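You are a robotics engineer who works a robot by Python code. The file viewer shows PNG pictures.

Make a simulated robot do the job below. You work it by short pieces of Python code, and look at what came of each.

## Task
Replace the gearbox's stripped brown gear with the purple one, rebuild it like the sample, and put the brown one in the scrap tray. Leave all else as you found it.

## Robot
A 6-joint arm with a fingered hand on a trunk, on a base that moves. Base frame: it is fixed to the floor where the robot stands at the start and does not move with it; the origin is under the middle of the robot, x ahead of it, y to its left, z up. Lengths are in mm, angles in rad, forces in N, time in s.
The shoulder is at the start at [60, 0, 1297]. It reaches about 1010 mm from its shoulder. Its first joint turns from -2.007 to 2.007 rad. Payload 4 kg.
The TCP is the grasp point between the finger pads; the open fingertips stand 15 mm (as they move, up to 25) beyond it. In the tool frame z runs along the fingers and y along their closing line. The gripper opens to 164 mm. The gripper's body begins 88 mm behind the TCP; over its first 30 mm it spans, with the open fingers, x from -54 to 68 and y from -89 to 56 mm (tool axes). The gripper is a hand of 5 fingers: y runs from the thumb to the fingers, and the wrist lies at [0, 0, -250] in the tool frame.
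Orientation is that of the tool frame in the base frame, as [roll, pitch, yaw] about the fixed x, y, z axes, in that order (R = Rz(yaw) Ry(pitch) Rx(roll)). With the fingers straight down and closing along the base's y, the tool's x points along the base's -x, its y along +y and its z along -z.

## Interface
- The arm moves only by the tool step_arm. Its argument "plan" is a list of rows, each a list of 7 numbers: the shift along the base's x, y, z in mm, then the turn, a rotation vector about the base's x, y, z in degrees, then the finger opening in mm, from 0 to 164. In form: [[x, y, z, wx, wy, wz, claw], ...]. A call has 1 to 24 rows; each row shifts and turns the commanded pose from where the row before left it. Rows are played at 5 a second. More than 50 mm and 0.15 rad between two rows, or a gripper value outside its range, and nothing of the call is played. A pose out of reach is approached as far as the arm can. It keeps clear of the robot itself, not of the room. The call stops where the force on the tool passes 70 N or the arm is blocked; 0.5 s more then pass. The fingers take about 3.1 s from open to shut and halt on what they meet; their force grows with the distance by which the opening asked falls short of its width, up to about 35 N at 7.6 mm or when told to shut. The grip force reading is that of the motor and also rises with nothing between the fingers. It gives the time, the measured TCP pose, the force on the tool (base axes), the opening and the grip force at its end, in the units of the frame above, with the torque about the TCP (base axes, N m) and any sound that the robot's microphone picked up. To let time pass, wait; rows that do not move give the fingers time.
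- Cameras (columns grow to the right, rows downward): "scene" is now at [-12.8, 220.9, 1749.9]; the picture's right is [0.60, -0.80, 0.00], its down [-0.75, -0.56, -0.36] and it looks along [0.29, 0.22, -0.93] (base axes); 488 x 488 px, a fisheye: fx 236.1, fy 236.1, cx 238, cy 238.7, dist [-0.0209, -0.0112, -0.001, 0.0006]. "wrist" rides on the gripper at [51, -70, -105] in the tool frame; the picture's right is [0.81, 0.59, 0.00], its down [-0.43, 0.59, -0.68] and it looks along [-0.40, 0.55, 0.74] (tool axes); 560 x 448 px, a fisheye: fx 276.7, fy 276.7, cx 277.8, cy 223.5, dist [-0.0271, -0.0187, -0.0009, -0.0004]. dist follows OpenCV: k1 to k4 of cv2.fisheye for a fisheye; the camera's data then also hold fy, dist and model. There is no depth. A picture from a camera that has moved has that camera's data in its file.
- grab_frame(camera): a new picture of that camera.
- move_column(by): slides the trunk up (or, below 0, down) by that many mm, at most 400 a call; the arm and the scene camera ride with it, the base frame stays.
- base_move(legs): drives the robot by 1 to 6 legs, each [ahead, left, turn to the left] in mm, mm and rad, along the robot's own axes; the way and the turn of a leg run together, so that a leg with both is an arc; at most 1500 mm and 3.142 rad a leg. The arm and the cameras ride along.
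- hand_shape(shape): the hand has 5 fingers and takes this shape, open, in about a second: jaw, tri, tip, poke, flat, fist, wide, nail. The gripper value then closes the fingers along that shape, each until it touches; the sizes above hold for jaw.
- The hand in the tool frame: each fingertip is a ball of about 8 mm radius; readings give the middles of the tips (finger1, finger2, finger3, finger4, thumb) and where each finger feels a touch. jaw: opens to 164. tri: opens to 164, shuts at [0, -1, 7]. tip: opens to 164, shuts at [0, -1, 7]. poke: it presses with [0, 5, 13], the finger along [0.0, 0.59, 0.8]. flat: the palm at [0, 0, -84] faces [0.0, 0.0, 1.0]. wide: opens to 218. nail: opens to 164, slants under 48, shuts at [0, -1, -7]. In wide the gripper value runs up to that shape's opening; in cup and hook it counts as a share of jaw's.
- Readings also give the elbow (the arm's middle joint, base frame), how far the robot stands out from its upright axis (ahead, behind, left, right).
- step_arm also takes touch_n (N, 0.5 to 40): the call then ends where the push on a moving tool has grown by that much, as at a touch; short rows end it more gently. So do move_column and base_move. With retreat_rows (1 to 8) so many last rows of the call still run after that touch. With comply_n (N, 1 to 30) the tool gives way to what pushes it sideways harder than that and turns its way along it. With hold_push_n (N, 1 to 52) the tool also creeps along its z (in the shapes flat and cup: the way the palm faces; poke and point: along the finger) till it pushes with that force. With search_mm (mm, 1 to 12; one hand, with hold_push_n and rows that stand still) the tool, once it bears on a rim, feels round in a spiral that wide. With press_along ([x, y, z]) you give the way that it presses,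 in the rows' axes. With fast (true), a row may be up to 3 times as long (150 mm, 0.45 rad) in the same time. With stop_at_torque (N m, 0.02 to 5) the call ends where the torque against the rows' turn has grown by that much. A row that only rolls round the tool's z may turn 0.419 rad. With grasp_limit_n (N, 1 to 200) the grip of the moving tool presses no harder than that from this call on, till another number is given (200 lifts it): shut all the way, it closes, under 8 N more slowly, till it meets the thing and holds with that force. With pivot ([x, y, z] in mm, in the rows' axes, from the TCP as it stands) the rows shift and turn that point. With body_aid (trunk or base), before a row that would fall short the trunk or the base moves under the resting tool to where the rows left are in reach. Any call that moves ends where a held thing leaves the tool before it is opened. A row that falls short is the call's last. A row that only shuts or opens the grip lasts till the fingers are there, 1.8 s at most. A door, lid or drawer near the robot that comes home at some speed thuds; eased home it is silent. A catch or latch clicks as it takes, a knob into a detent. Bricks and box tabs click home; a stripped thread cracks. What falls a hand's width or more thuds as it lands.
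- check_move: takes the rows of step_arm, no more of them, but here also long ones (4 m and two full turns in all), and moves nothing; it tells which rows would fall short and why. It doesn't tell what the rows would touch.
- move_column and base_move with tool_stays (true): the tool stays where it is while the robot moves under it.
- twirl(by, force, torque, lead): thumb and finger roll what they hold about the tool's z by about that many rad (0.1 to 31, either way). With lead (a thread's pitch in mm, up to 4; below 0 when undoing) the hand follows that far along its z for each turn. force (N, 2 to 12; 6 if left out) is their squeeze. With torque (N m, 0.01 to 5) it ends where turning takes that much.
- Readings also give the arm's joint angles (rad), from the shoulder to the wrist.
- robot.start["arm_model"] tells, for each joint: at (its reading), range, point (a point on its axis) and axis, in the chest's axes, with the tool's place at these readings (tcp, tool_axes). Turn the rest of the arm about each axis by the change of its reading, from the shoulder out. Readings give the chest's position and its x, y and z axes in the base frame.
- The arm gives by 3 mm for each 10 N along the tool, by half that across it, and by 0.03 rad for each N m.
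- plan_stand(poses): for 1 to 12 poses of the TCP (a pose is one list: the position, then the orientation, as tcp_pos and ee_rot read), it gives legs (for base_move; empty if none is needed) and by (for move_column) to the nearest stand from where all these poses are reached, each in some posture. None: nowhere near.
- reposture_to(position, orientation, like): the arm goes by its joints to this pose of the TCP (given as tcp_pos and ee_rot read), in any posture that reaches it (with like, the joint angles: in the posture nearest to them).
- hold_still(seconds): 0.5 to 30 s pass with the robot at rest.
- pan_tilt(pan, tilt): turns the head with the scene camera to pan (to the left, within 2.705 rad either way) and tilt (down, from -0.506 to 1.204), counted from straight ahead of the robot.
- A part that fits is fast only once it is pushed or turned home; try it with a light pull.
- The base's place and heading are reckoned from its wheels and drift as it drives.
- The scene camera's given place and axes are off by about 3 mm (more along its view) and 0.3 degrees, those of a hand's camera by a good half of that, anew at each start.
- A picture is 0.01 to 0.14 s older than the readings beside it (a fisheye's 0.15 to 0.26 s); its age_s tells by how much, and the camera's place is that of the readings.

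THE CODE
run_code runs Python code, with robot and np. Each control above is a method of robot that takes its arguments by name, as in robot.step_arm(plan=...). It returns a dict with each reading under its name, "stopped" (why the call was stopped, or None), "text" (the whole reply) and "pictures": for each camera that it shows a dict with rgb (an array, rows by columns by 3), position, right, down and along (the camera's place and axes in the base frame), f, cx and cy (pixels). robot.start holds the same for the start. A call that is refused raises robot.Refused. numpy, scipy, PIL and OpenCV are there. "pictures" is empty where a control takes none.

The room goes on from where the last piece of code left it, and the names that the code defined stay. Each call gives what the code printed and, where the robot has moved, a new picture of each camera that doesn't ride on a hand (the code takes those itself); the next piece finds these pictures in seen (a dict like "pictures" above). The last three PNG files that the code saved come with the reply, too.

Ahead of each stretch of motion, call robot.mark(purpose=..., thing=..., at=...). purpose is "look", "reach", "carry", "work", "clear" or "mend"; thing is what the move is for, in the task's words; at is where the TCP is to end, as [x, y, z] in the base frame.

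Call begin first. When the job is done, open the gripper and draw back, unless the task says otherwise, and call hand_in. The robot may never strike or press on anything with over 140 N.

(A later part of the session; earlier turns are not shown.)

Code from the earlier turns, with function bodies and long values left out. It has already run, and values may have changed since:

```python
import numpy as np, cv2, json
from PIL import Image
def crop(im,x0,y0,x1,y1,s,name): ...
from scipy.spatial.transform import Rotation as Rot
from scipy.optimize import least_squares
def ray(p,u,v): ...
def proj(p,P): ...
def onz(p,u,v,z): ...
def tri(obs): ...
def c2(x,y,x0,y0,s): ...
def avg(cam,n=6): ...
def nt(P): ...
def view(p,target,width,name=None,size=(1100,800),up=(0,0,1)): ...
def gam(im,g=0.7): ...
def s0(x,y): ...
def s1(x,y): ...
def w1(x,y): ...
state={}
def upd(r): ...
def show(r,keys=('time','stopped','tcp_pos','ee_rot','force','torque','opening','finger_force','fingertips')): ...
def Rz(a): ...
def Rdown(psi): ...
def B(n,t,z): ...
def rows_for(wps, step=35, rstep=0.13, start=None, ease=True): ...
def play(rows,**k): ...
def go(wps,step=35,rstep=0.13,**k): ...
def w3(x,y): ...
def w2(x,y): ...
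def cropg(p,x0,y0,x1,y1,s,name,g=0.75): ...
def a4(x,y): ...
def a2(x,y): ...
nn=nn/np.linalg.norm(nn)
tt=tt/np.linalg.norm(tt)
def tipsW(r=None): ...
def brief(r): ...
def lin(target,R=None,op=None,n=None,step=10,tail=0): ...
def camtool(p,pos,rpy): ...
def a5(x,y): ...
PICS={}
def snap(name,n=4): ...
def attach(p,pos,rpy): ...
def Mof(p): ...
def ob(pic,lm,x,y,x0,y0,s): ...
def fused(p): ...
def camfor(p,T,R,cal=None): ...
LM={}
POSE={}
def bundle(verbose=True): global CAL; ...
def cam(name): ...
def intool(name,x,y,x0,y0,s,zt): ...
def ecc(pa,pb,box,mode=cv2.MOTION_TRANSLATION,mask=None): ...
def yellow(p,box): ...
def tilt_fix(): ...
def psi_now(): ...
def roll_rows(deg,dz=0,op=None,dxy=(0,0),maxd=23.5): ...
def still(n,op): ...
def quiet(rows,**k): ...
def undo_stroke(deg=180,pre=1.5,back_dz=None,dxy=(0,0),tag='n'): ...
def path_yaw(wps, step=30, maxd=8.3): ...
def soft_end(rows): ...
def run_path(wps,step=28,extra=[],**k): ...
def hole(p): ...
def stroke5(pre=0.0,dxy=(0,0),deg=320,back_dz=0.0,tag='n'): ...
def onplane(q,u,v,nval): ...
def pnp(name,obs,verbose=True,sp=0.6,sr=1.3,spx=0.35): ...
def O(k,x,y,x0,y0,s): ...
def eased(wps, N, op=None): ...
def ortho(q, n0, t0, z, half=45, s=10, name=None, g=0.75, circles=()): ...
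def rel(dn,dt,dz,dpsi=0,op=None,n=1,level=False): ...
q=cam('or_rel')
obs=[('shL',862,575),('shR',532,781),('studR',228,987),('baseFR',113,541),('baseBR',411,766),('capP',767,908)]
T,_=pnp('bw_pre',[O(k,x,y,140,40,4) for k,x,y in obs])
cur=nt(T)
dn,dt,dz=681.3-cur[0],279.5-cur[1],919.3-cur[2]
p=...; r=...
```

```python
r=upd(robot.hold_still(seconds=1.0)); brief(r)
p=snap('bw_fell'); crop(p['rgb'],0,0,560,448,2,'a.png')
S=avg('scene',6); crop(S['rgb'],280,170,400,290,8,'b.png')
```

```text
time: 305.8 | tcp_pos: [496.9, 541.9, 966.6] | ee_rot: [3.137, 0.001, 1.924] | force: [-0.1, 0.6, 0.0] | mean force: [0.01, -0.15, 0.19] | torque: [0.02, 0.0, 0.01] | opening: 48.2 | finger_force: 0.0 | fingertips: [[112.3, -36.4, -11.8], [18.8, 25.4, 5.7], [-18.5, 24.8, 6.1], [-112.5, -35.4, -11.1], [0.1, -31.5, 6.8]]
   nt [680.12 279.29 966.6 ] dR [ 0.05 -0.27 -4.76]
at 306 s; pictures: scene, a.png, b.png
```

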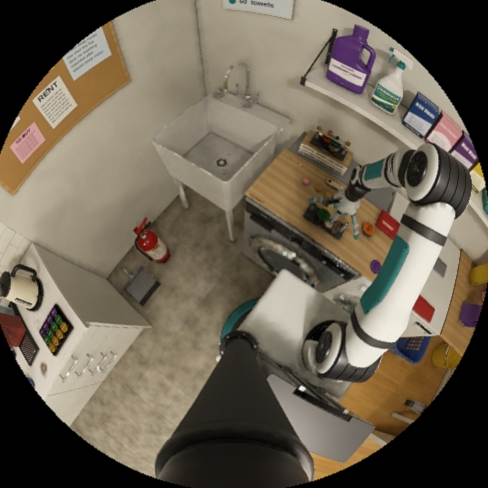

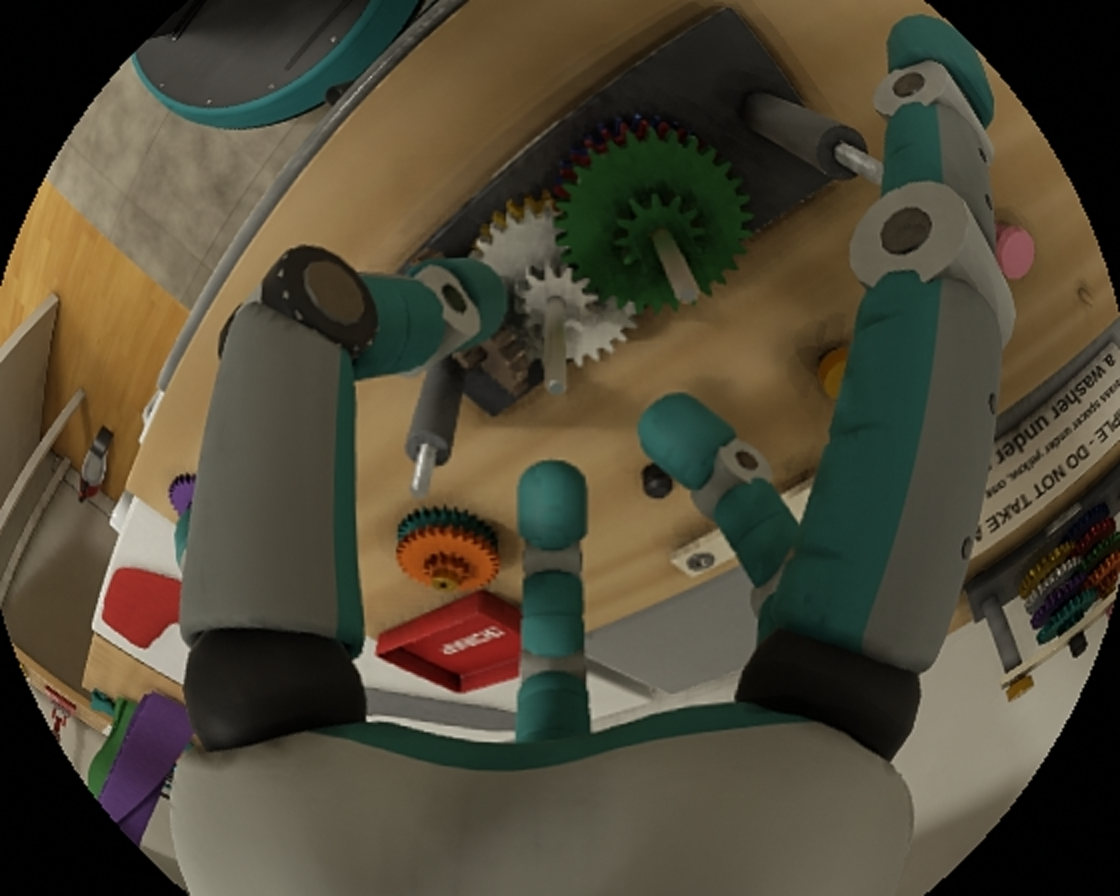

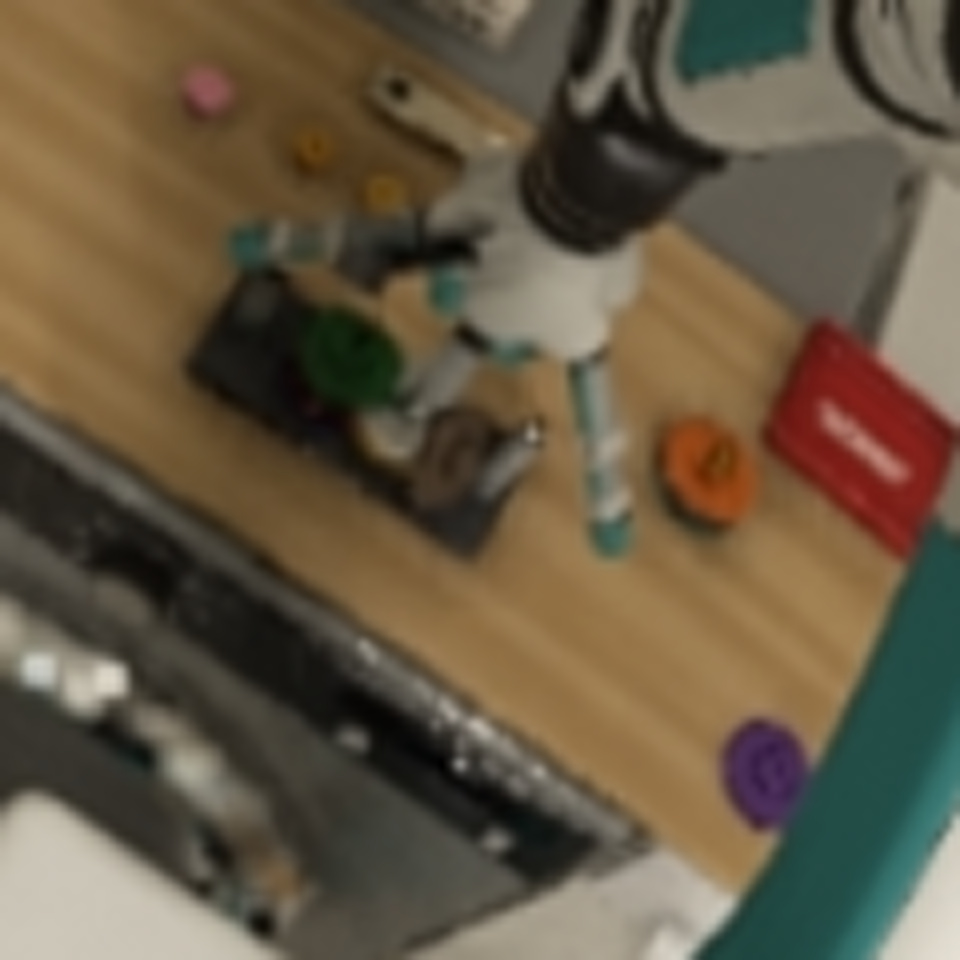

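```python
robot.mark(purpose="mend",thing="stripped brown gear",at=[497,542,967])
r=play([[0,0,0,0,0,0,110]]+still(2,110))
def settle(t=0.5):
    return upd(robot.hold_still(seconds=t))
settle()
p=snap('bw_fell2',6); cropg(p,160,80,340,260,7,'a.png',0.6)
```

```text
time: 307.6 | tcp_pos: [496.8, 541.8, 966.6] | ee_rot: [3.137, 0.001, 1.924] | force: [-0.2, -0.3, 0.2] | mean force: [0.1, 0.03, 0.08] | torque: [0.01, -0.01, 0.01] | opening: 109.6 | finger_force: 0.1 | fingertips: [[111.8, -37.3, -10.1], [37.4, 51.0, 7.0], [-37.0, 50.5, 7.4], [-112.5, -35.4, -11.1], [0.2, -62.8, 7.7]]
   nt [679.99 279.24 966.6 ] dR [ 0.05 -0.27 -4.76]
at 308 s; pictures: scene, a.png
```

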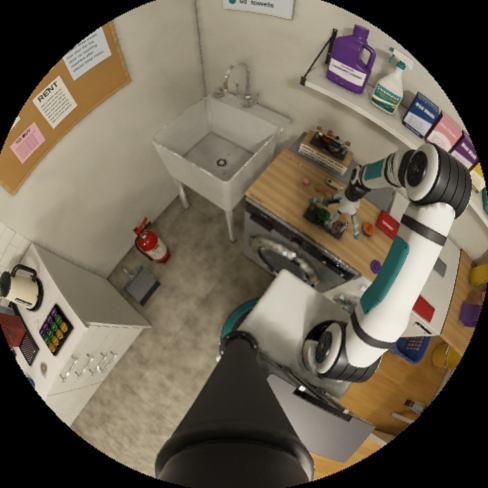

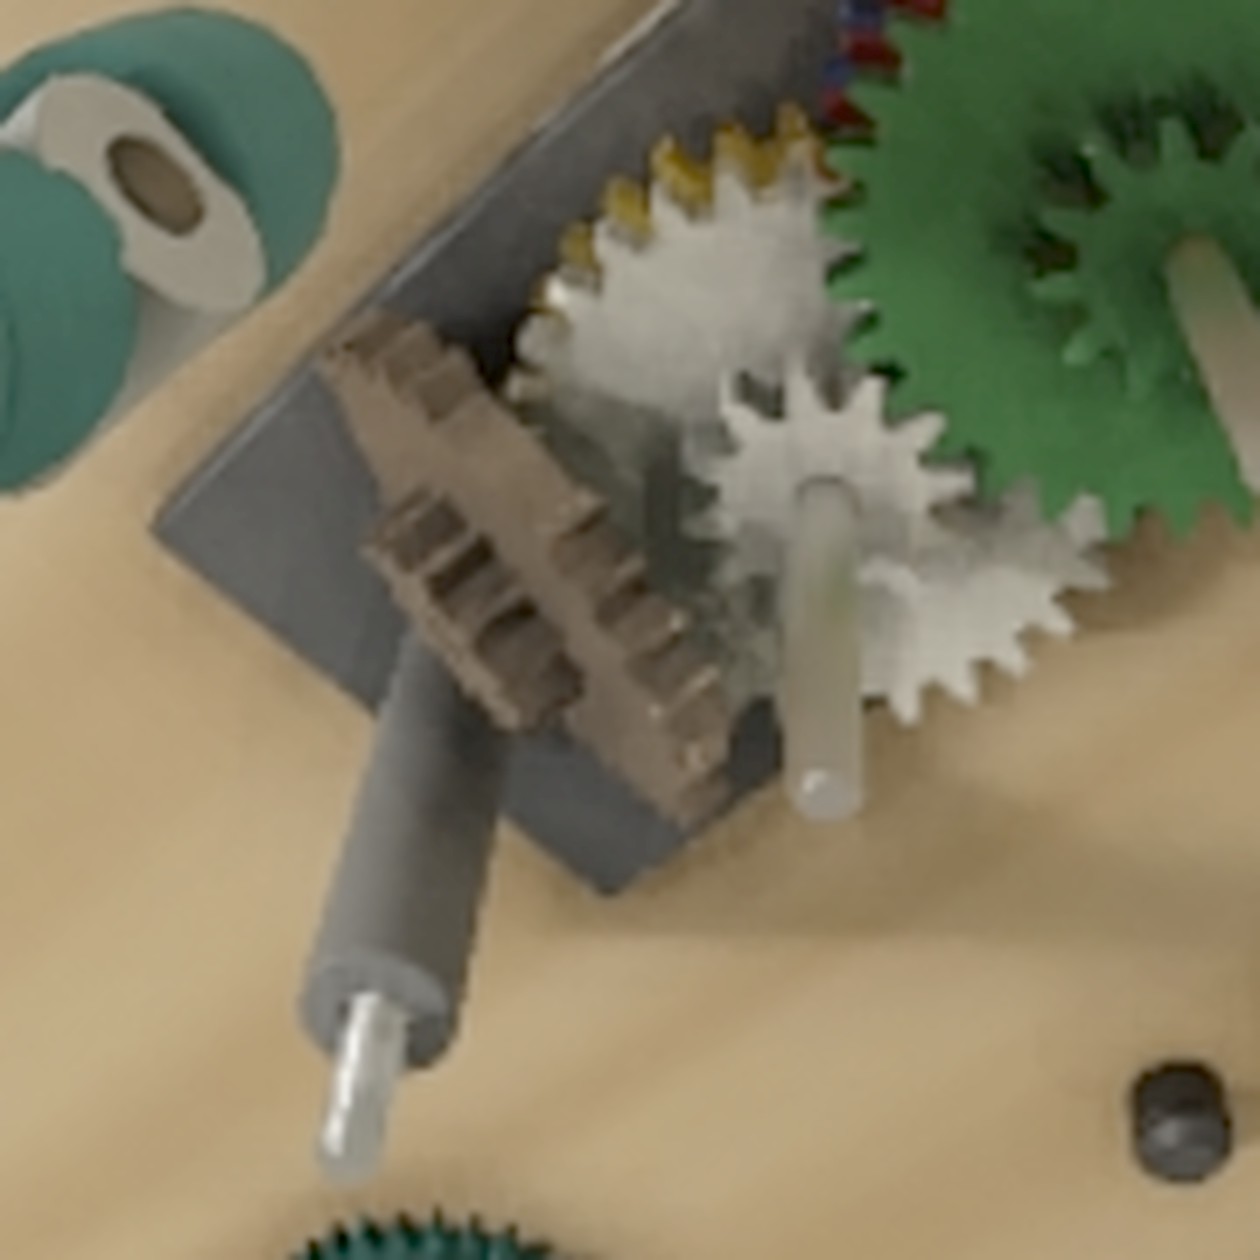

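```python
pnp('bw_fell2',[O('shR',826,796,160,80,7),O('studR',348,1160,160,80,7),O('baseFR',150,528,160,80,7),O('baseBR',608,897,160,80,7),O('capP',1183,1145,160,80,7)])
q=cam('bw_fell2'); print(nt(q['position']))
def gear_frame(x):
    c=B(*x[:3]); az,el=np.radians(x[3:5])
    a=np.cos(el)*(np.sin(az)*nn-np.cos(az)*tt)+np.array([0,0,np.sin(el)])
    e1=np.cross([0,0,1.],a); e1/=np.linalg.norm(e1); e2=np.cross(a,e1)
    return c,a,e1,e2
def circ(x,R,h,N=240):
    c,a,e1,e2=gear_frame(x); th=np.linspace(0,2*np.pi,N)[:,None]
    return c+a*h+R*(np.cos(th)*e1+np.sin(th)*e2)
G={(31.7,6.8):[(322,358),(685,818),(600,603),(632,660),(655,712),(690,760),(383,355),(418,385)],
   (31.7,0):[(597,497),(640,560),(678,622),(710,678),(735,730),(380,312),(420,325),(458,350)],
   (27.5,0):[(500,405),(545,455)],
   (13.7,14.3):[(363,548),(525,728),(425,590),(478,640),(415,625),(470,690)]}
def f(x):
    res=[]
    for (R,h),pts in G.items():
        m=proj(q,circ(x,R,h,720))
        for a,b in pts: res.append(np.linalg.norm(m-c2(a,b,160,80,7),axis=1).min()/0.7)
    return np.array(res)
best=None
for z0 in (895,905):
  for el in (25,40):
    s=least_squares(f,[680,250,z0,0,el],loss='soft_l1',diff_step=1e-4,x_scale=[1,1,1,1,1])
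    print(s.x,s.cost,'lowest',circ(s.x,31.7,0)[:,2].min(),circ(s.x,27.5,0)[:,2].min())
    if best is None or s.cost<best.cost: best=s
GX=best.x
def overlay(q,curves,x0,y0,x1,y1,s,name,g=0.6):
    c=gam(cv2.resize(q['rgb'][y0:y1,x0:x1],None,fx=s,fy=s,interpolation=cv2.INTER_LANCZOS4),g).copy()
    for P in curves:
        m=(proj(q,P)-[x0,y0]+0.5)*s-0.5
        cv2.polylines(c,[np.round(m*16).astype(np.int32)],False,(0,255,255),1,cv2.LINE_AA,4)
    Image.fromarray(c).save(name)
cv_=[circ(GX,31.7,0),circ(GX,31.7,6.8),circ(GX,13.7,14.3)]
overlay(q,cv_,180,100,310,230,7,'a.png')
S=avg('scene',8)
overlay(S,cv_+[np.array([LM['studR'],LM['studR']-[0,0,86]]),np.array([LM[k] for k in ('baseFL','baseFR','baseBR')])],315,205,365,250,16,'b.png')
```

```text
bw_fell2 tcp [680.17 279.99 967.25] corr [-0.04  0.34  0.17  1.16  0.21  0.18] res [ 0.1  0.4 -0.6 -0.1  0.5  0.1 -0.3 -0.6  0.7  0. ]
[ 615.18  336.66 1072.92]
[672.61 251.68 894.99  -7.3   11.52] 15.299452849378703 lowest 863.9306153859554 868.0459000645542
[658.33 273.52 933.76  -9.01  19.56] 18.842928398308786 lowest 903.8933113236485 907.8508388520984
[672.57 251.76 895.13  -7.3   11.6 ] 15.295134019681942 lowest 864.0772104784713 868.1913838043223
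[673.39 247.73 890.95 -16.05  34.51] 11.087360393653448 lowest 864.8326869928758 868.2935616118805
at 308 s; pictures: a.png, b.png
```

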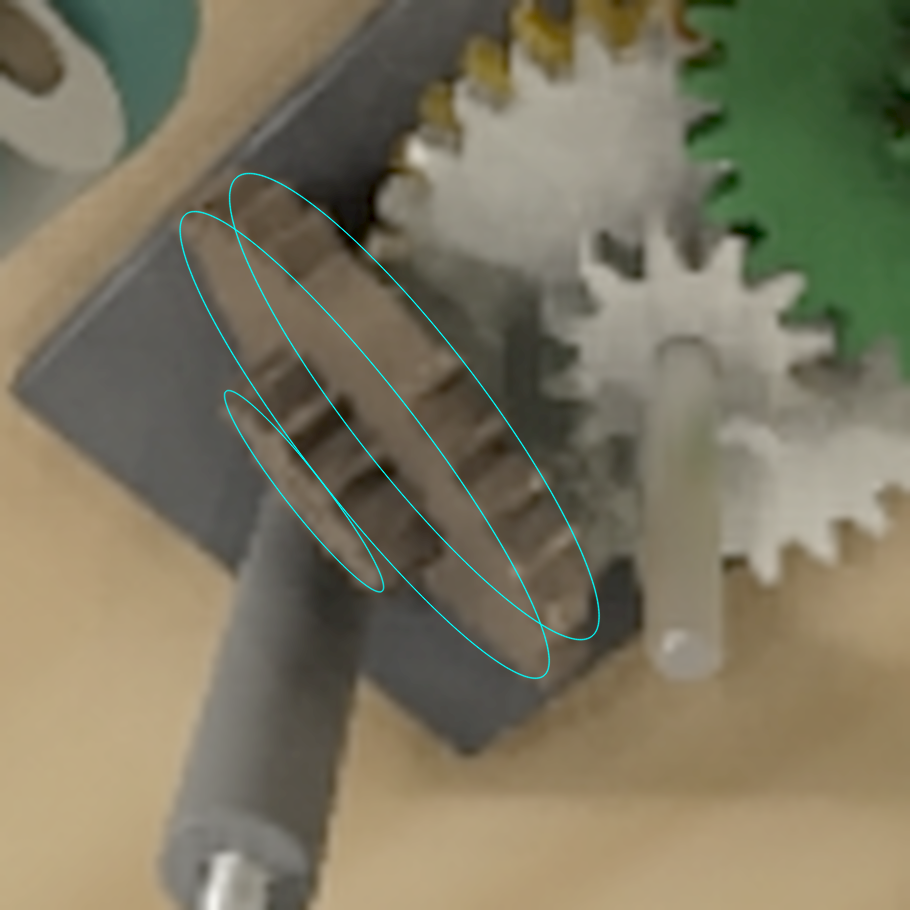

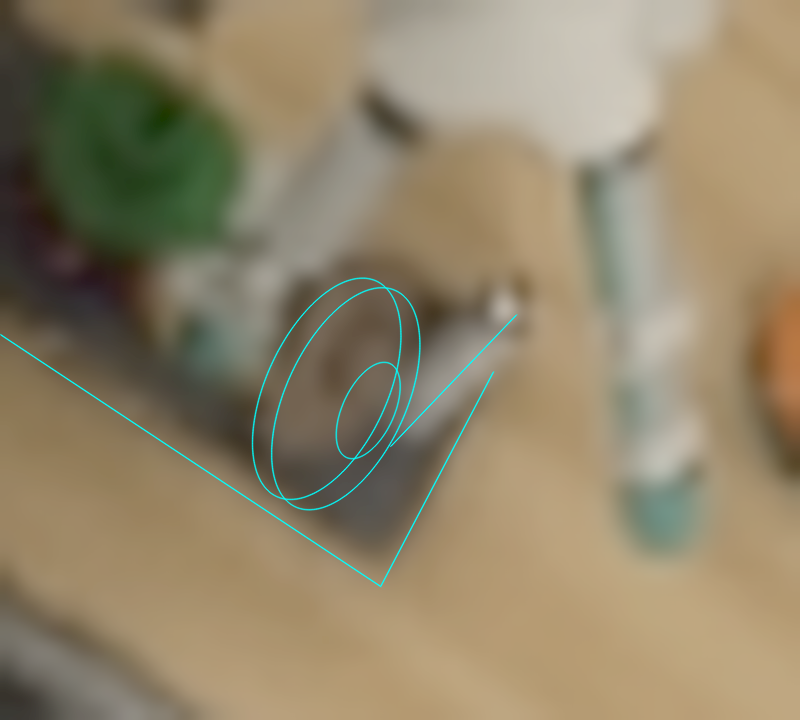

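```python
def f2(x,Rb):
    r_=f(x); low=circ(x,Rb,6.8)[:,2].min(); low=min(low,circ(x,Rb,0)[:,2].min())
    return np.r_[r_,(low-872.3)/0.3]
for Rb in (28,31.7):
    s=least_squares(f2,[671.5,250.5,896.5,-16,34.5],args=(Rb,),loss='soft_l1',diff_step=1e-4)
    c,a,e1,e2=gear_frame(s.x)
    th=np.linspace(0,2*np.pi,360)[:,None]
    gaps=[((LM['shR']*[1,1,0]+[0,0,900.8]+Rw*(np.cos(th)*nn+np.sin(th)*tt)-c)@a).max() for Rw in (28,31.7)]
    post=LM['studR']*[1,1,0]
    dpost=min(np.linalg.norm((circ(s.x,R_,h_)-post)[:,:2],axis=1).min() for R_,h_ in [(Rb,6.8),(Rb-18,14.3)])-8
    print(Rb,s.x,s.cost,'white rim into back face',gaps,'post gap',dpost)
    if Rb==28: GX28=s.x
    else: GX32=s.x
overlay(q,[circ(GX28,31.7,0),circ(GX28,31.7,6.8),circ(GX28,13.7,14.3)],180,100,310,230,7,'a.png')
qt=camfor(PICS['W4'],np.zeros(3),np.eye(3))
def onx(u,v,xv):
    d=ray(qt,u,v); o=qt['position']; return o+d*(xv-o[0])/d[0]
for nm,kn,dj in [('tip r=17',(383,328),(494,343)),('r=33',(323,282),(448,293)),('r=48',(277,258),(403,253)),('r=90',(248,250),(286,134))]:
    print(nm,onx(*c2(*kn,0,0,2),10),onx(*c2(*dj,0,0,2),9))
print('base',onx(*c2(275,690,0,0,2),8))
```

```text
28 [672.39 250.01 895.49 -16.13  33.72] 13.385053712660984 white rim into back face [np.float64(0.2171853482364493), np.float64(3.2946453464734176)] post gap -2.708357339414013
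31.7 [671.97 251.59 898.75 -16.36  33.12] 16.271454795668888 white rim into back face [np.float64(-0.45975979226772695), np.float64(2.6389423742893436)] post gap -3.2385649796022067
tip r=17 [ 10.   -53.08 -41.83] [  9.   -30.96 -16.87]
r=33 [ 10.   -63.97 -44.01] [  9.  -44.3 -16.5]
r=48 [ 10.   -70.87 -47.4 ] [  9.   -55.84 -18.55]
r=90 [ 10.   -74.32 -50.44] [  9.   -86.67 -18.93]
base [  8.   -49.85 -91.73]
at 308 s; pictures: a.png
```

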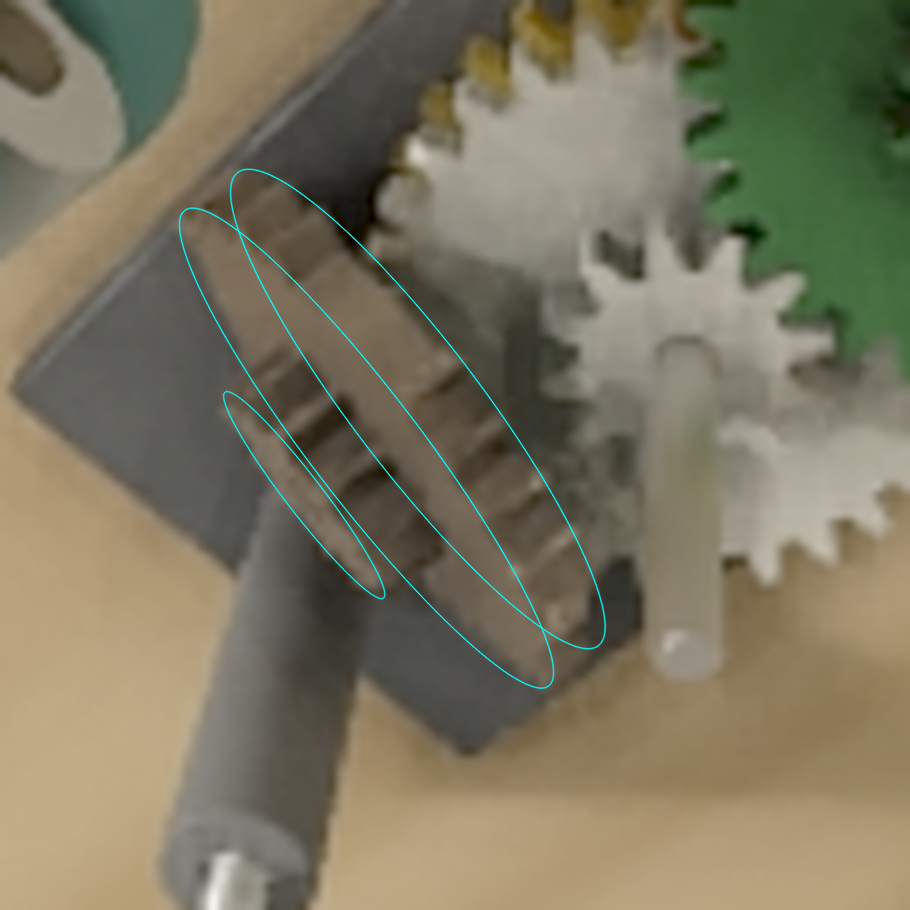

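```python
NT=np.array([nn,tt,[0,0,1.]])   # base -> nt
c,a,e1,e2=[NT@v for v in gear_frame(GX28)]
print(c,a,e1,e2)
rt=[8,17,33,48,90]; 
def chain(r,az):
    tip=(r,np.interp(r,[8,14,20],[3,4,6.5])); dj=(np.interp(r,rt,[24,31,44.3,55.8,86.7]),-17.5); kn=(np.interp(r,rt,[47,53,64,71,74.3]),np.interp(r,rt,[-41,-42,-44,-47.4,-50.4])); bs=(50,-92)
    pts=np.array([tip,dj,kn,bs]); L=np.vstack([np.linspace(pts[i],pts[i+1],7) for i in range(3)])
    return np.c_[L[:,0]*np.cos(az),L[:,0]*np.sin(az),L[:,1]]
AZ=np.radians([-90,54,126])
def dcyl(P,n0,t0,R,z1):
    dr=np.hypot(P[:,0]-n0,P[:,1]-t0)-R; dz=P[:,2]-z1
    return np.where((dr>0)&(dz>0),np.hypot(dr,dz),np.maximum(dr,dz))
OBST=dict(post=(681.9,222.5,8,938.3),stud=(681.9,222.5,3,958.3),shR=(681.9,279.8,3,956),shL=(681.4,322,3,956),white=(681.9,279.8,30,900.8),wpin=(681.9,279.8,12,908.1),green=(681.4,322,30,908.1),gpin=(681.4,322,12,915.4),postL=(681.4,379.4,8,958),base=(681,300,300,872.3))
def dgear(P,R,h0,h1):
    d=P-c; h=d@a; rr=np.linalg.norm(d-h[:,None]*a,axis=1)-R; dz=np.maximum(h0-h,h-h1)
    return np.where((rr>0)&(dz>0),np.hypot(rr,dz),np.maximum(rr,dz))
def evalg(x,side,detail=False):
    phi,rho,yaw,tn,tq=x
    pc=c+3.4*a+rho*(np.cos(phi)*e2+np.sin(phi)*e1)
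    # tool y points from thumb to fingers; side=+1: thumb on the pinion side
    y=side*np.array([np.sin(yaw),np.cos(yaw),0]); z=np.array([0,0,-1.]); R=np.c_[np.cross(y,z),y,z]
    R=Rot.from_rotvec([tn,tq,0]).as_matrix()@R
    T=pc-R@np.array([0,-1,3.7])
    rs=[];cr=[]
    for az,sg in zip(AZ,[side,-side,-side]):
        u=R@np.array([np.cos(az),np.sin(az),0]); k=sg*(u@a)
        if k<0.2: return -50
        r_=(3.4+6.5-sg*((T+R@[0,0,3.7]-c-3.4*a)@a))/k; rs.append(r_)
        d=T+R@[0,0,3.7]+u*r_-c; cr.append(np.linalg.norm(d-(d@a)*a))
    ro=max(rs)+4.5
    Pc=np.vstack([chain(r_,az) for r_,az in zip(rs,AZ)])@R.T+T
    Po=np.vstack([chain(ro,az) for az in AZ])@R.T+T
    Pa=np.vstack([Po-R[:,2]*s_ for s_ in (0,8,16,26,40)]+[Pc])
    cl={k:dcyl(Pa,*v).min()-9 for k,v in OBST.items()}
    cl['pinion']=dgear(Pa,12,6.8,14.3).min()-8
    cl['wheel_open']=dgear(Pa[:-len(Pc)],28,0,6.8).min()-7
    cl['edge']=(27-max(cr))
    mis=np.degrees(np.arccos(abs(R[:,1]@a))); cl['mis']=(36-mis)/3
    if detail: return T,R,rs,ro,cr,mis,{k:round(float(v),1) for k,v in cl.items()}
    return min(cl.values())
from scipy.optimize import differential_evolution
sol={}
for side in (1,-1):
    for lo,hi in ((-1.6,-0.3),(-0.3,0.3),(0.3,1.6)):
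        s=differential_evolution(lambda x:-evalg(x,side),[(lo,hi),(17,26),(-0.6,0.9),(-0.8,0.8),(-0.9,0.9)],seed=1,maxiter=60,popsize=14,tol=1e-3,polish=False)
        T,R,rs,ro,cr,mis,cl=evalg(s.x,side,True); sol[(side,lo)]=s.x
        print(side,round(-s.fun,1),s.x,'T',T,'z',R[:,2],'rs',np.round(rs,1),'cr',np.round(cr,1),'mis',round(mis),cl)
```

```text
[672.39 250.01 895.49] [-0.23 -0.8   0.56] [ 0.96 -0.28  0.  ] [0.15 0.53 0.83]
1 -1.6 [-1.47 21.4   0.04  0.04 -0.89] T [648.59 255.19 901.49] z [ 0.78  0.03 -0.63] rs [13.9 11.3 21.4] cr [18.6 28.3 28.6] mis 40 {'post': 12.3, 'stud': 17.3, 'shR': 7.0, 'shL': 36.5, 'white': -1.6, 'wpin': -1.6, 'green': 11.0, 'gpin': 28.1, 'postL': 74.1, 'base': 5.6, 'pinion': -1.6, 'wheel_open': 2.1, 'edge': -1.6, 'mis': -1.4}
1 -3.0 [-0.   24.46  0.28 -0.14  0.04] T [675.8  261.82 921.23] z [-0.04 -0.14 -0.99] rs [11.9 12.3 12.3] cr [19.8 30.  30. ] mis 25 {'post': 2.5, 'stud': 4.8, 'shR': -3.0, 'shL': 10.3, 'white': 4.3, 'wpin': -3.0, 'green': 8.1, 'gpin': 19.0, 'postL': 48.2, 'base': 32.8, 'pinion': -2.8, 'wheel_open': 3.3, 'edge': -3.0, 'mis': 3.6}
1 -3.4 [ 1.11 25.99  0.66  0.07  0.89] T [699.03 247.59 908.89] z [-0.78  0.06 -0.63] rs [11.1 11.3 11.3] cr [23.9 27.6 30.1] mis 12 {'post': -3.3, 'stud': 1.7, 'shR': 9.5, 'shL': 43.1, 'white': -3.4, 'wpin': 0.5, 'green': 18.6, 'gpin': 35.1, 'postL': 80.6, 'base': 13.1, 'pinion': 2.4, 'wheel_open': 3.3, 'edge': -3.1, 'mis': 7.8}
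-1 -1.3 [-0.56 21.92 -0.38 -0.44  0.22] T [664.55 261.15 916.45] z [-0.21 -0.42 -0.88] rs [13.9 36.4  9.2] cr [28.3 28.2 20.4] mis 40 {'post': 3.8, 'stud': 8.8, 'shR': 12.3, 'shL': 13.5, 'white': -1.2, 'wpin': 3.8, 'green': -1.2, 'gpin': 12.7, 'postL': 21.2, 'base': 16.5, 'pinion': 0.8, 'wheel_open': 0.7, 'edge': -1.3, 'mis': -1.3}
-1 -1.5 [-0.3  21.66 -0.21 -0.16  0.2 ] T [669.59 259.72 918.29] z [-0.19 -0.16 -0.97] rs [13.6 26.7  9.8] cr [28.5 22.3 18.3] mis 38 {'post': 1.1, 'stud': 6.1, 'shR': 3.7, 'shL': 3.2, 'white': -1.3, 'wpin': -1.5, 'green': -1.5, 'gpin': 10.2, 'postL': 35.9, 'base': 27.2, 'pinion': -1.4, 'wheel_open': 0.0, 'edge': -1.5, 'mis': -0.8}
-1 -1.6 [ 0.7  24.76  0.51 -0.03  0.47] T [691.12 252.17 916.65] z [-0.45 -0.03 -0.89] rs [11.7 11.9 11.9] cr [28.6 23.8 20.3] mis 22 {'post': -1.6, 'stud': 3.4, 'shR': 7.4, 'shL': 40.1, 'white': -1.6, 'wpin': -1.6, 'green': 16.6, 'gpin': 32.5, 'postL': 78.2, 'base': 26.9, 'pinion': -1.6, 'wheel_open': 2.4, 'edge': -1.6, 'mis': 4.8}
at 308 s; pictures: none, as the robot has not moved
```

```python
robot.mark(purpose="mend",thing="stripped brown gear",at=[round(x) for x in B(671,250,926.5)])
r=run_path([(B(678,272,986),-58,95),(B(671.5,251,988),7,46),(B(671,250,965),7,46)],step=25)
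settle()
p=snap('bw_m1',6); print(nt(fused(p)[0])); print(tipsW())
cropg(p,160,60,400,280,5,'a.png',0.6)
q=cam('bw_m1')
overlay(q,[circ(GX28,31.7,0),circ(GX28,31.7,6.8),circ(GX28,13.7,14.3)],200,90,360,230,7,'b.png')
```

```text
time: 311.5 | tcp_pos: [501.1, 510.8, 964.6] | ee_rot: [3.138, 0.0, -3.022] | force: [-0.1, -0.3, 0.0] | torque: [0.02, -0.04, -0.01] | opening: 47.7 | finger_force: 0.1 | fingertips: [[112.8, -36.3, -10.8], [18.0, 26.5, 7.3], [-17.9, 24.8, 6.1], [-111.9, -36.9, -10.6], [-0.1, -31.1, 5.5]]
   nt [670.7  249.35 964.6 ] dR [ 0.19 -0.11 71.85]
[671.2  249.18 965.26]
[[552.38 250.54 975.37]
 [662.22 280.13 957.5 ]
 [695.73 267.14 958.69]
 [765.31 178.77 975.17]
 [661.13 219.76 959.09]]
at 312 s; pictures: scene, a.png, b.png
```

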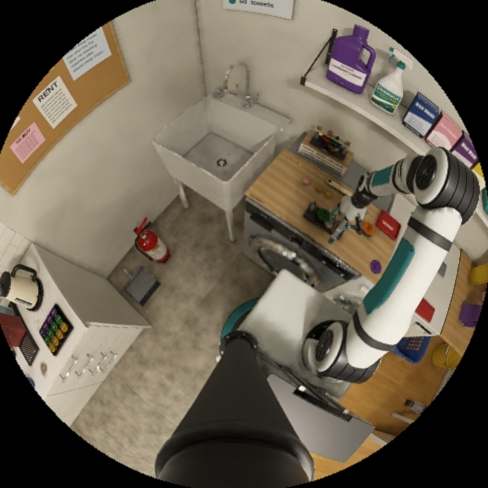

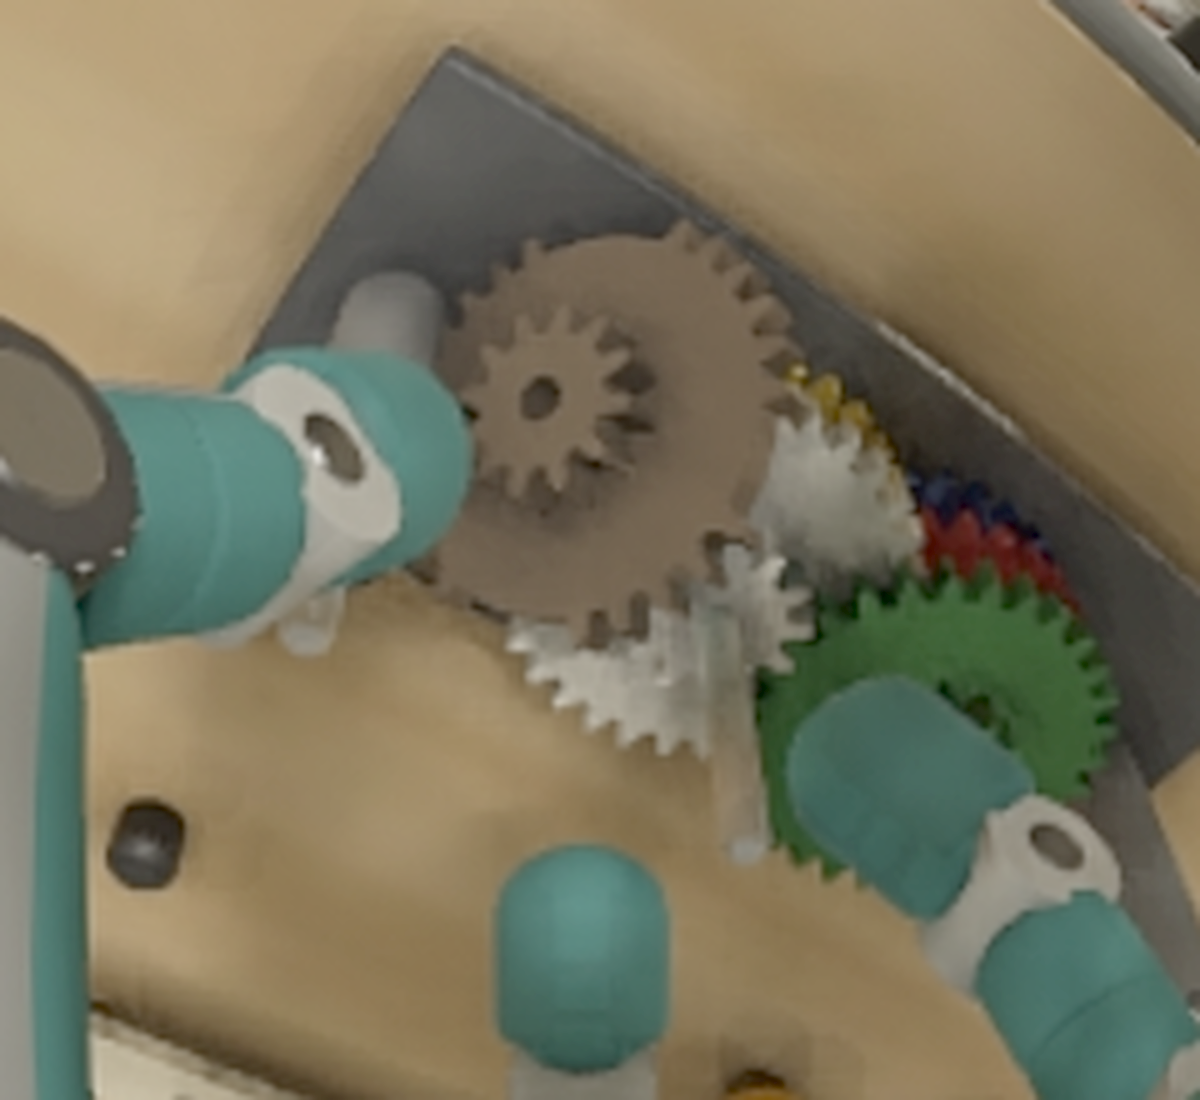

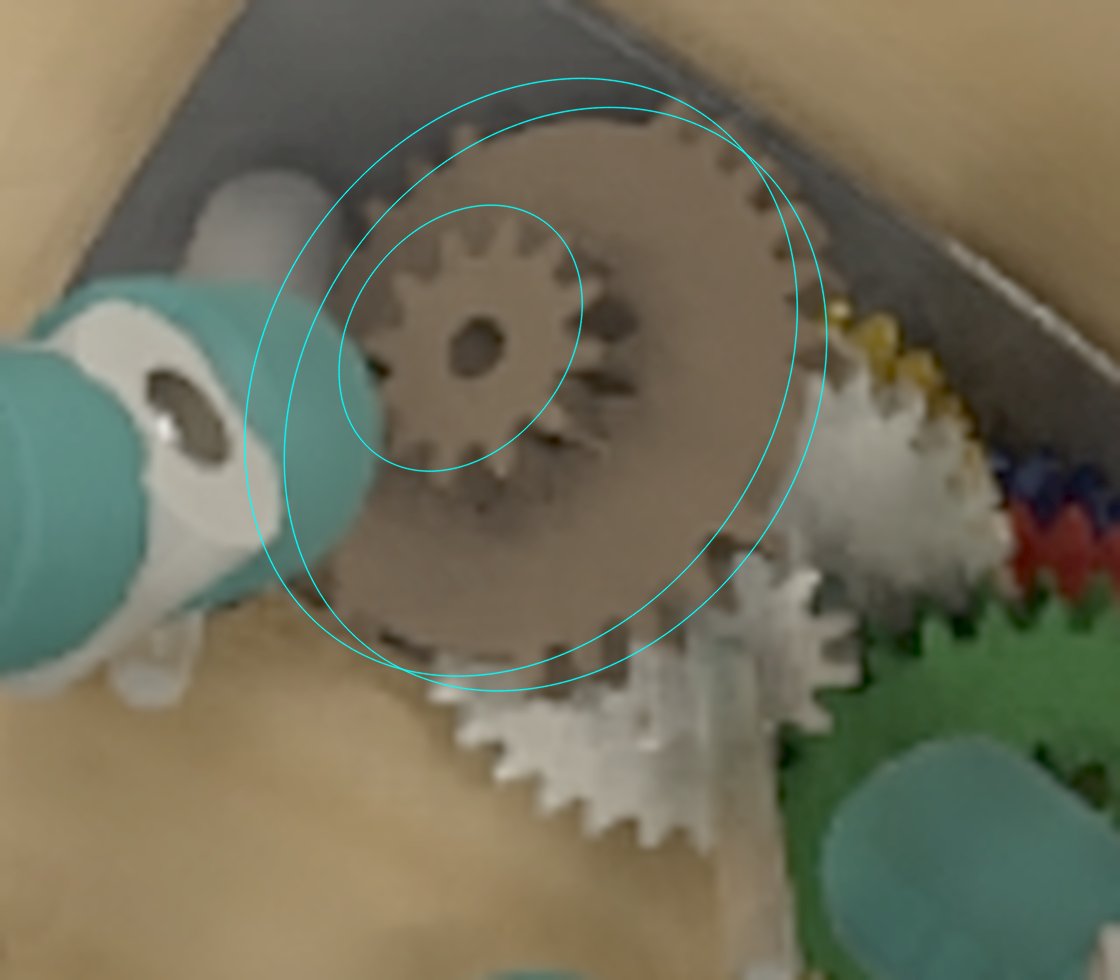

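```python
pnp('bw_m1',[O('shR',746,849,160,60,5),O('studR',305,640,160,60,5),O('baseFR',449,52,160,60,5),O('capP',143,860,160,60,5)])
q1=cam('bw_fell2'); q2=cam('bw_m1')
G2={(0,14.3):[(477,347)],(13.7,14.3):[(507,218),(445,236),(560,237),(598,283),(604,347),(572,413),(507,468),(440,486)],
    (27.5,6.8):[(520,133),(580,120),(630,126),(790,400),(755,480),(430,648),(490,658)],
    (31.7,6.8):[(467,128),(415,163),(365,210),(675,106),(725,140),(768,178),(300,565),(535,682)]}
def f3(x):
    res=[]
    for qq,GG,cr in ((q1,G,(160,80,7)),(q2,G2,(200,90,7))):
        for (R,h),pts in GG.items():
            m=proj(qq,circ(x,R,h,1440))
            for a_,b_ in pts:
                d=m-c2(a_,b_,*cr)
                if R==0: res+=list(d[0]/0.2)
                else: res.append(np.linalg.norm(d,axis=1).min()/0.7)
    return np.array(res)
s=least_squares(f3,GX28,loss='soft_l1',diff_step=1e-4); GX=s.x; print(GX,s.cost)
c,a,e1,e2=[NT@v for v in gear_frame(GX)]
print('low',circ(GX,28,0)[:,2].min(),circ(GX,31.7,0)[:,2].min(),'top back',c+28*e2,'top front',c+28*e2+6.8*a,'pinion top corner',c+14.3*a+12*e2,'bottom',c-28*e2)
overlay(q2,[circ(GX,31.7,0),circ(GX,27.5,6.8),circ(GX,13.7,14.3)],200,90,360,230,6,'b.png')
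overlay(q1,[circ(GX,31.7,0),circ(GX,31.7,6.8),circ(GX,13.7,14.3)],180,100,310,230,6,'a.png')
```

```text
bw_m1 tcp [671.9  249.4  964.96] corr [ 0.54  0.5  -0.3   2.42 -0.27  0.52] res [-0.5  0.3 -0.  -1.9  0.1  0.3  0.7  1.2]
[671.68 252.19 898.88 -15.25  32.47] 32.812182485842975
low 875.2560834418297 872.1344466555668 top back [675.63 266.69 922.5 ] top front [674.12 261.16 926.15] pinion top corner [670.2  246.77 916.68] bottom [667.72 237.69 875.26]
at 312 s; pictures: b.png, a.png
```

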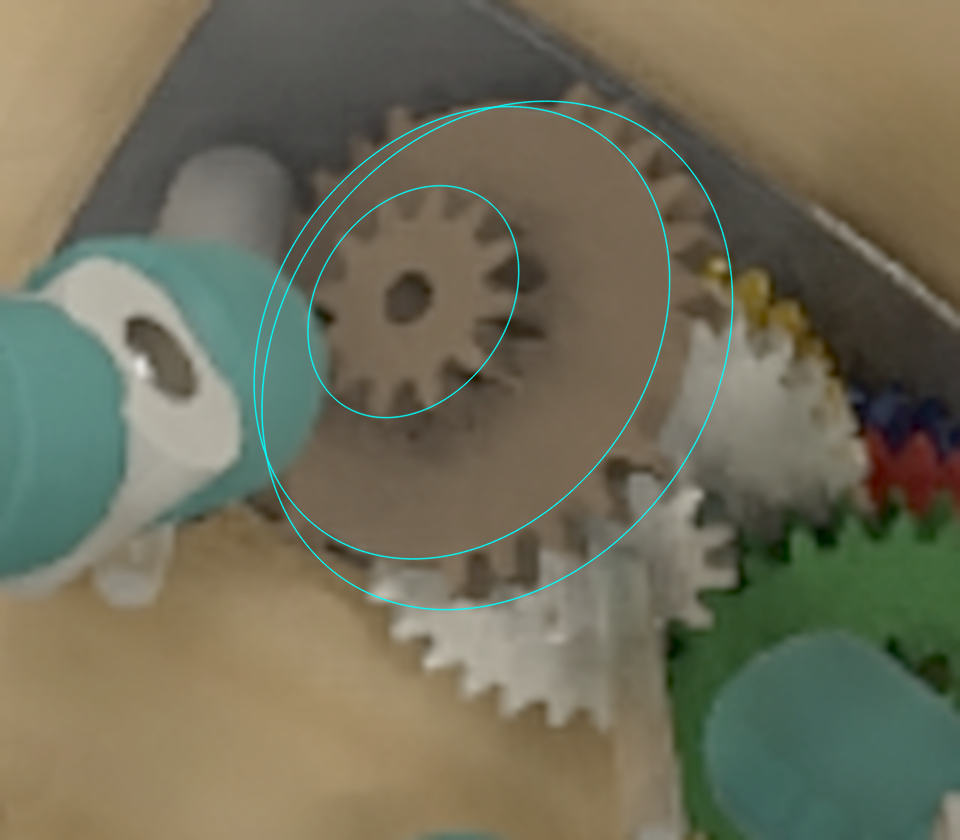

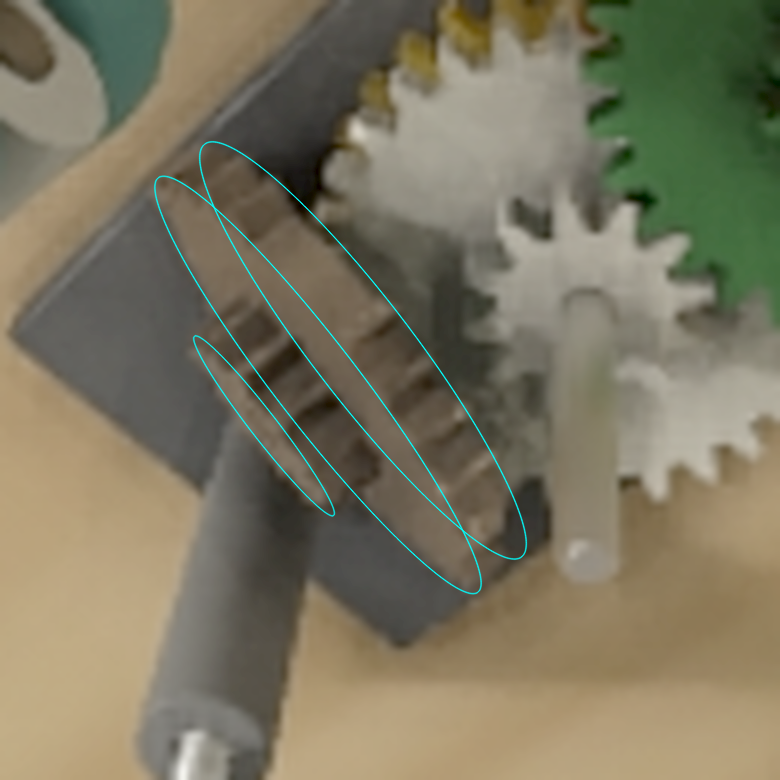

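```python
hdir=B(0.31,0.95,0); hdir/=np.linalg.norm(hdir)
ax=np.cross([0,0,1.],hdir)
wt=14*ax
print('new z',nt(Rot.from_rotvec(np.radians(wt)).as_matrix()@state['R'][:,2]))
cur=nt(POSE['bw_m1'][0]); d=B(672.0-cur[0],253.6-cur[1],0)
rows=[[*map(float,d/3+[0,0,-6]),*map(float,wt/3),46] for i in range(3)]
r=play(rows,touch_n=3)
rest=926.2-(cur[2]-18)
if not r['stopped']:
    r=play([[0,0,rest*0.3,0,0,0,46]]*2+[[0,0,rest*0.1,0,0,0,46]]*4,touch_n=2)
settle()
p=snap('bw_m2',4); print(nt(fused(p)[0])); print(tipsW())
cropg(p,160,90,400,310,5,'a.png',0.6)
```

```text
new z [-0.07 -0.23 -0.97]
time: 313.2 | tcp_pos: [500.0, 516.5, 947.4] | ee_rot: [-2.9, -0.003, -3.02] | force: [0.0, 0.1, 0.6] | torque: [-0.01, -0.03, 0.0] | opening: 47.7 | finger_force: 0.1 | fingertips: [[112.8, -36.3, -10.8], [18.0, 26.5, 7.3], [-17.9, 24.8, 6.1], [-111.9, -36.9, -10.6], [-0.1, -31.1, 5.5]]
   nt [672.13 254.98 947.4 ] dR [-12.85   7.34  71.62]
time: 315.0 | tcp_pos: [498.3, 516.1, 926.2] | ee_rot: [-2.901, -0.002, -3.02] | force: [-1.0, 1.0, -0.4] | torque: [0.02, 0.02, 0.0] | opening: 47.7 | finger_force: 0.0 | fingertips: [[112.8, -36.3, -10.8], [18.0, 26.5, 7.3], [-17.9, 24.8, 6.1], [-111.9, -36.9, -10.6], [-0.1, -31.1, 5.5]]
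   nt [670.42 255.34 926.2 ] dR [-12.82   7.25  71.61]
[671.15 254.78 926.95]
[[553.18 259.45 945.76]
 [660.88 283.72 913.03]
 [694.56 271.22 914.53]
 [766.46 188.71 945.26]
 [660.77 225.32 928.47]]
at 316 s; pictures: scene, a.png
```

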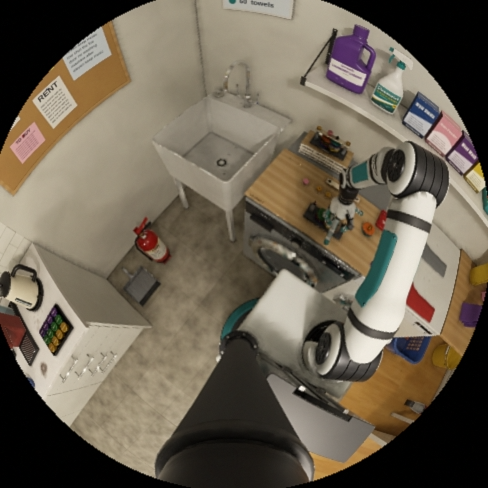

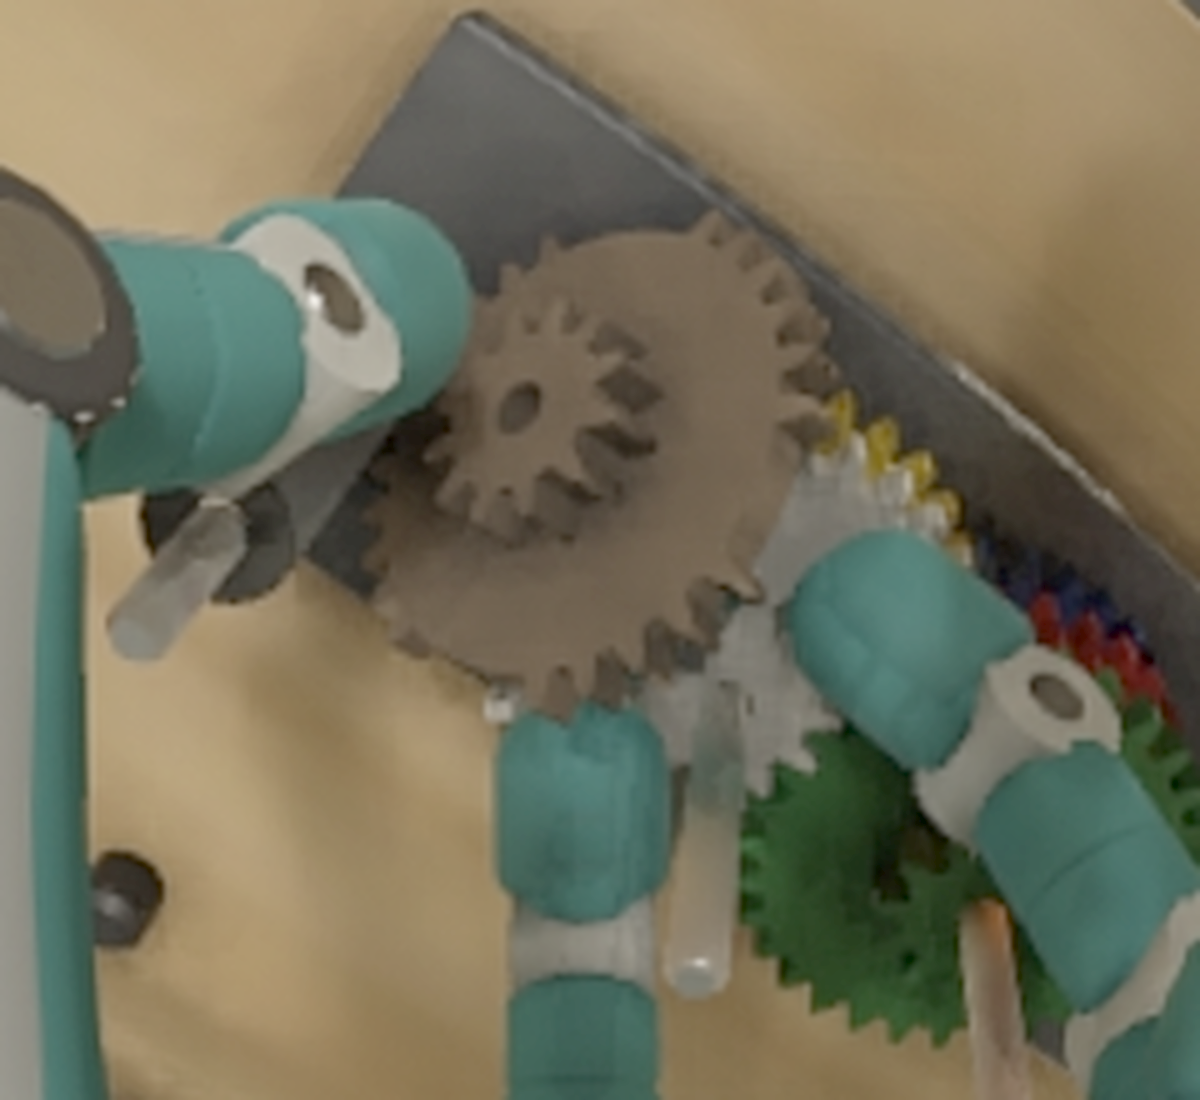

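```python
r=play(rel(0.8,-1.0,-0.6,0,42)+[[0,0,0,0,0,0,o] for o in (38,34,30,26,22,18,14,10)]+still(3,4),grasp_limit_n=8)
settle()
p=snap('bw_m3',4); print(nt(fused(p)[0])); print(tipsW()); brief(state['r'])
cropg(p,160,90,400,310,5,'a.png',0.6)
```

```text
time: 321.6 | tcp_pos: [501.2, 515.3, 927.0] | ee_rot: [-2.901, -0.002, -3.02] | force: [-0.9, 0.3, -0.3] | mean force: [0.01, 0.12, 0.09] | torque: [0.0, -0.01, -0.02] | opening: 9.2 | finger_force: 8.1 | fingertips: [[98.8, -32.4, 0.1], [5.7, 8.7, 5.1], [-7.4, 9.2, 5.7], [-98.0, -32.7, 0.8], [0.3, -8.6, 4.9]] | touch: [-, [3.7, 5.3, 4.9], [-5.0, 5.3, 4.9], -, [0.1, -4.1, 5.2]]
   nt [672.71 253.38 927.  ] dR [-12.82   7.25  71.61]
[672.53 253.12 927.25]
[[577.95 254.22 928.39]
 [669.17 263.14 919.78]
 [681.12 258.18 918.65]
 [752.93 195.39 930.81]
 [669.58 244.48 924.39]]
time: 322.1 | tcp_pos: [501.3, 515.4, 927.1] | ee_rot: [-2.901, -0.002, -3.02] | force: [0.7, -0.5, -0.6] | mean force: [0.17, 0.37, 0.2] | torque: [0.01, 0.03, 0.01] | opening: 9.0 | finger_force: 7.9 | fingertips: [[90.4, -28.3, 5.8], [6.5, 9.6, 5.2], [-6.4, 8.9, 6.5], [-94.2, -30.2, 3.4], [0.3, -8.6, 4.9]] | touch: [-, [4.0, 4.8, 5.2], [-4.5, 4.5, 4.9], -, [0.5, -4.3, 5.9]]
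   nt [672.84 253.43 927.1 ] dR [-12.82   7.25  71.61]
at 322 s; pictures: scene, a.png
```

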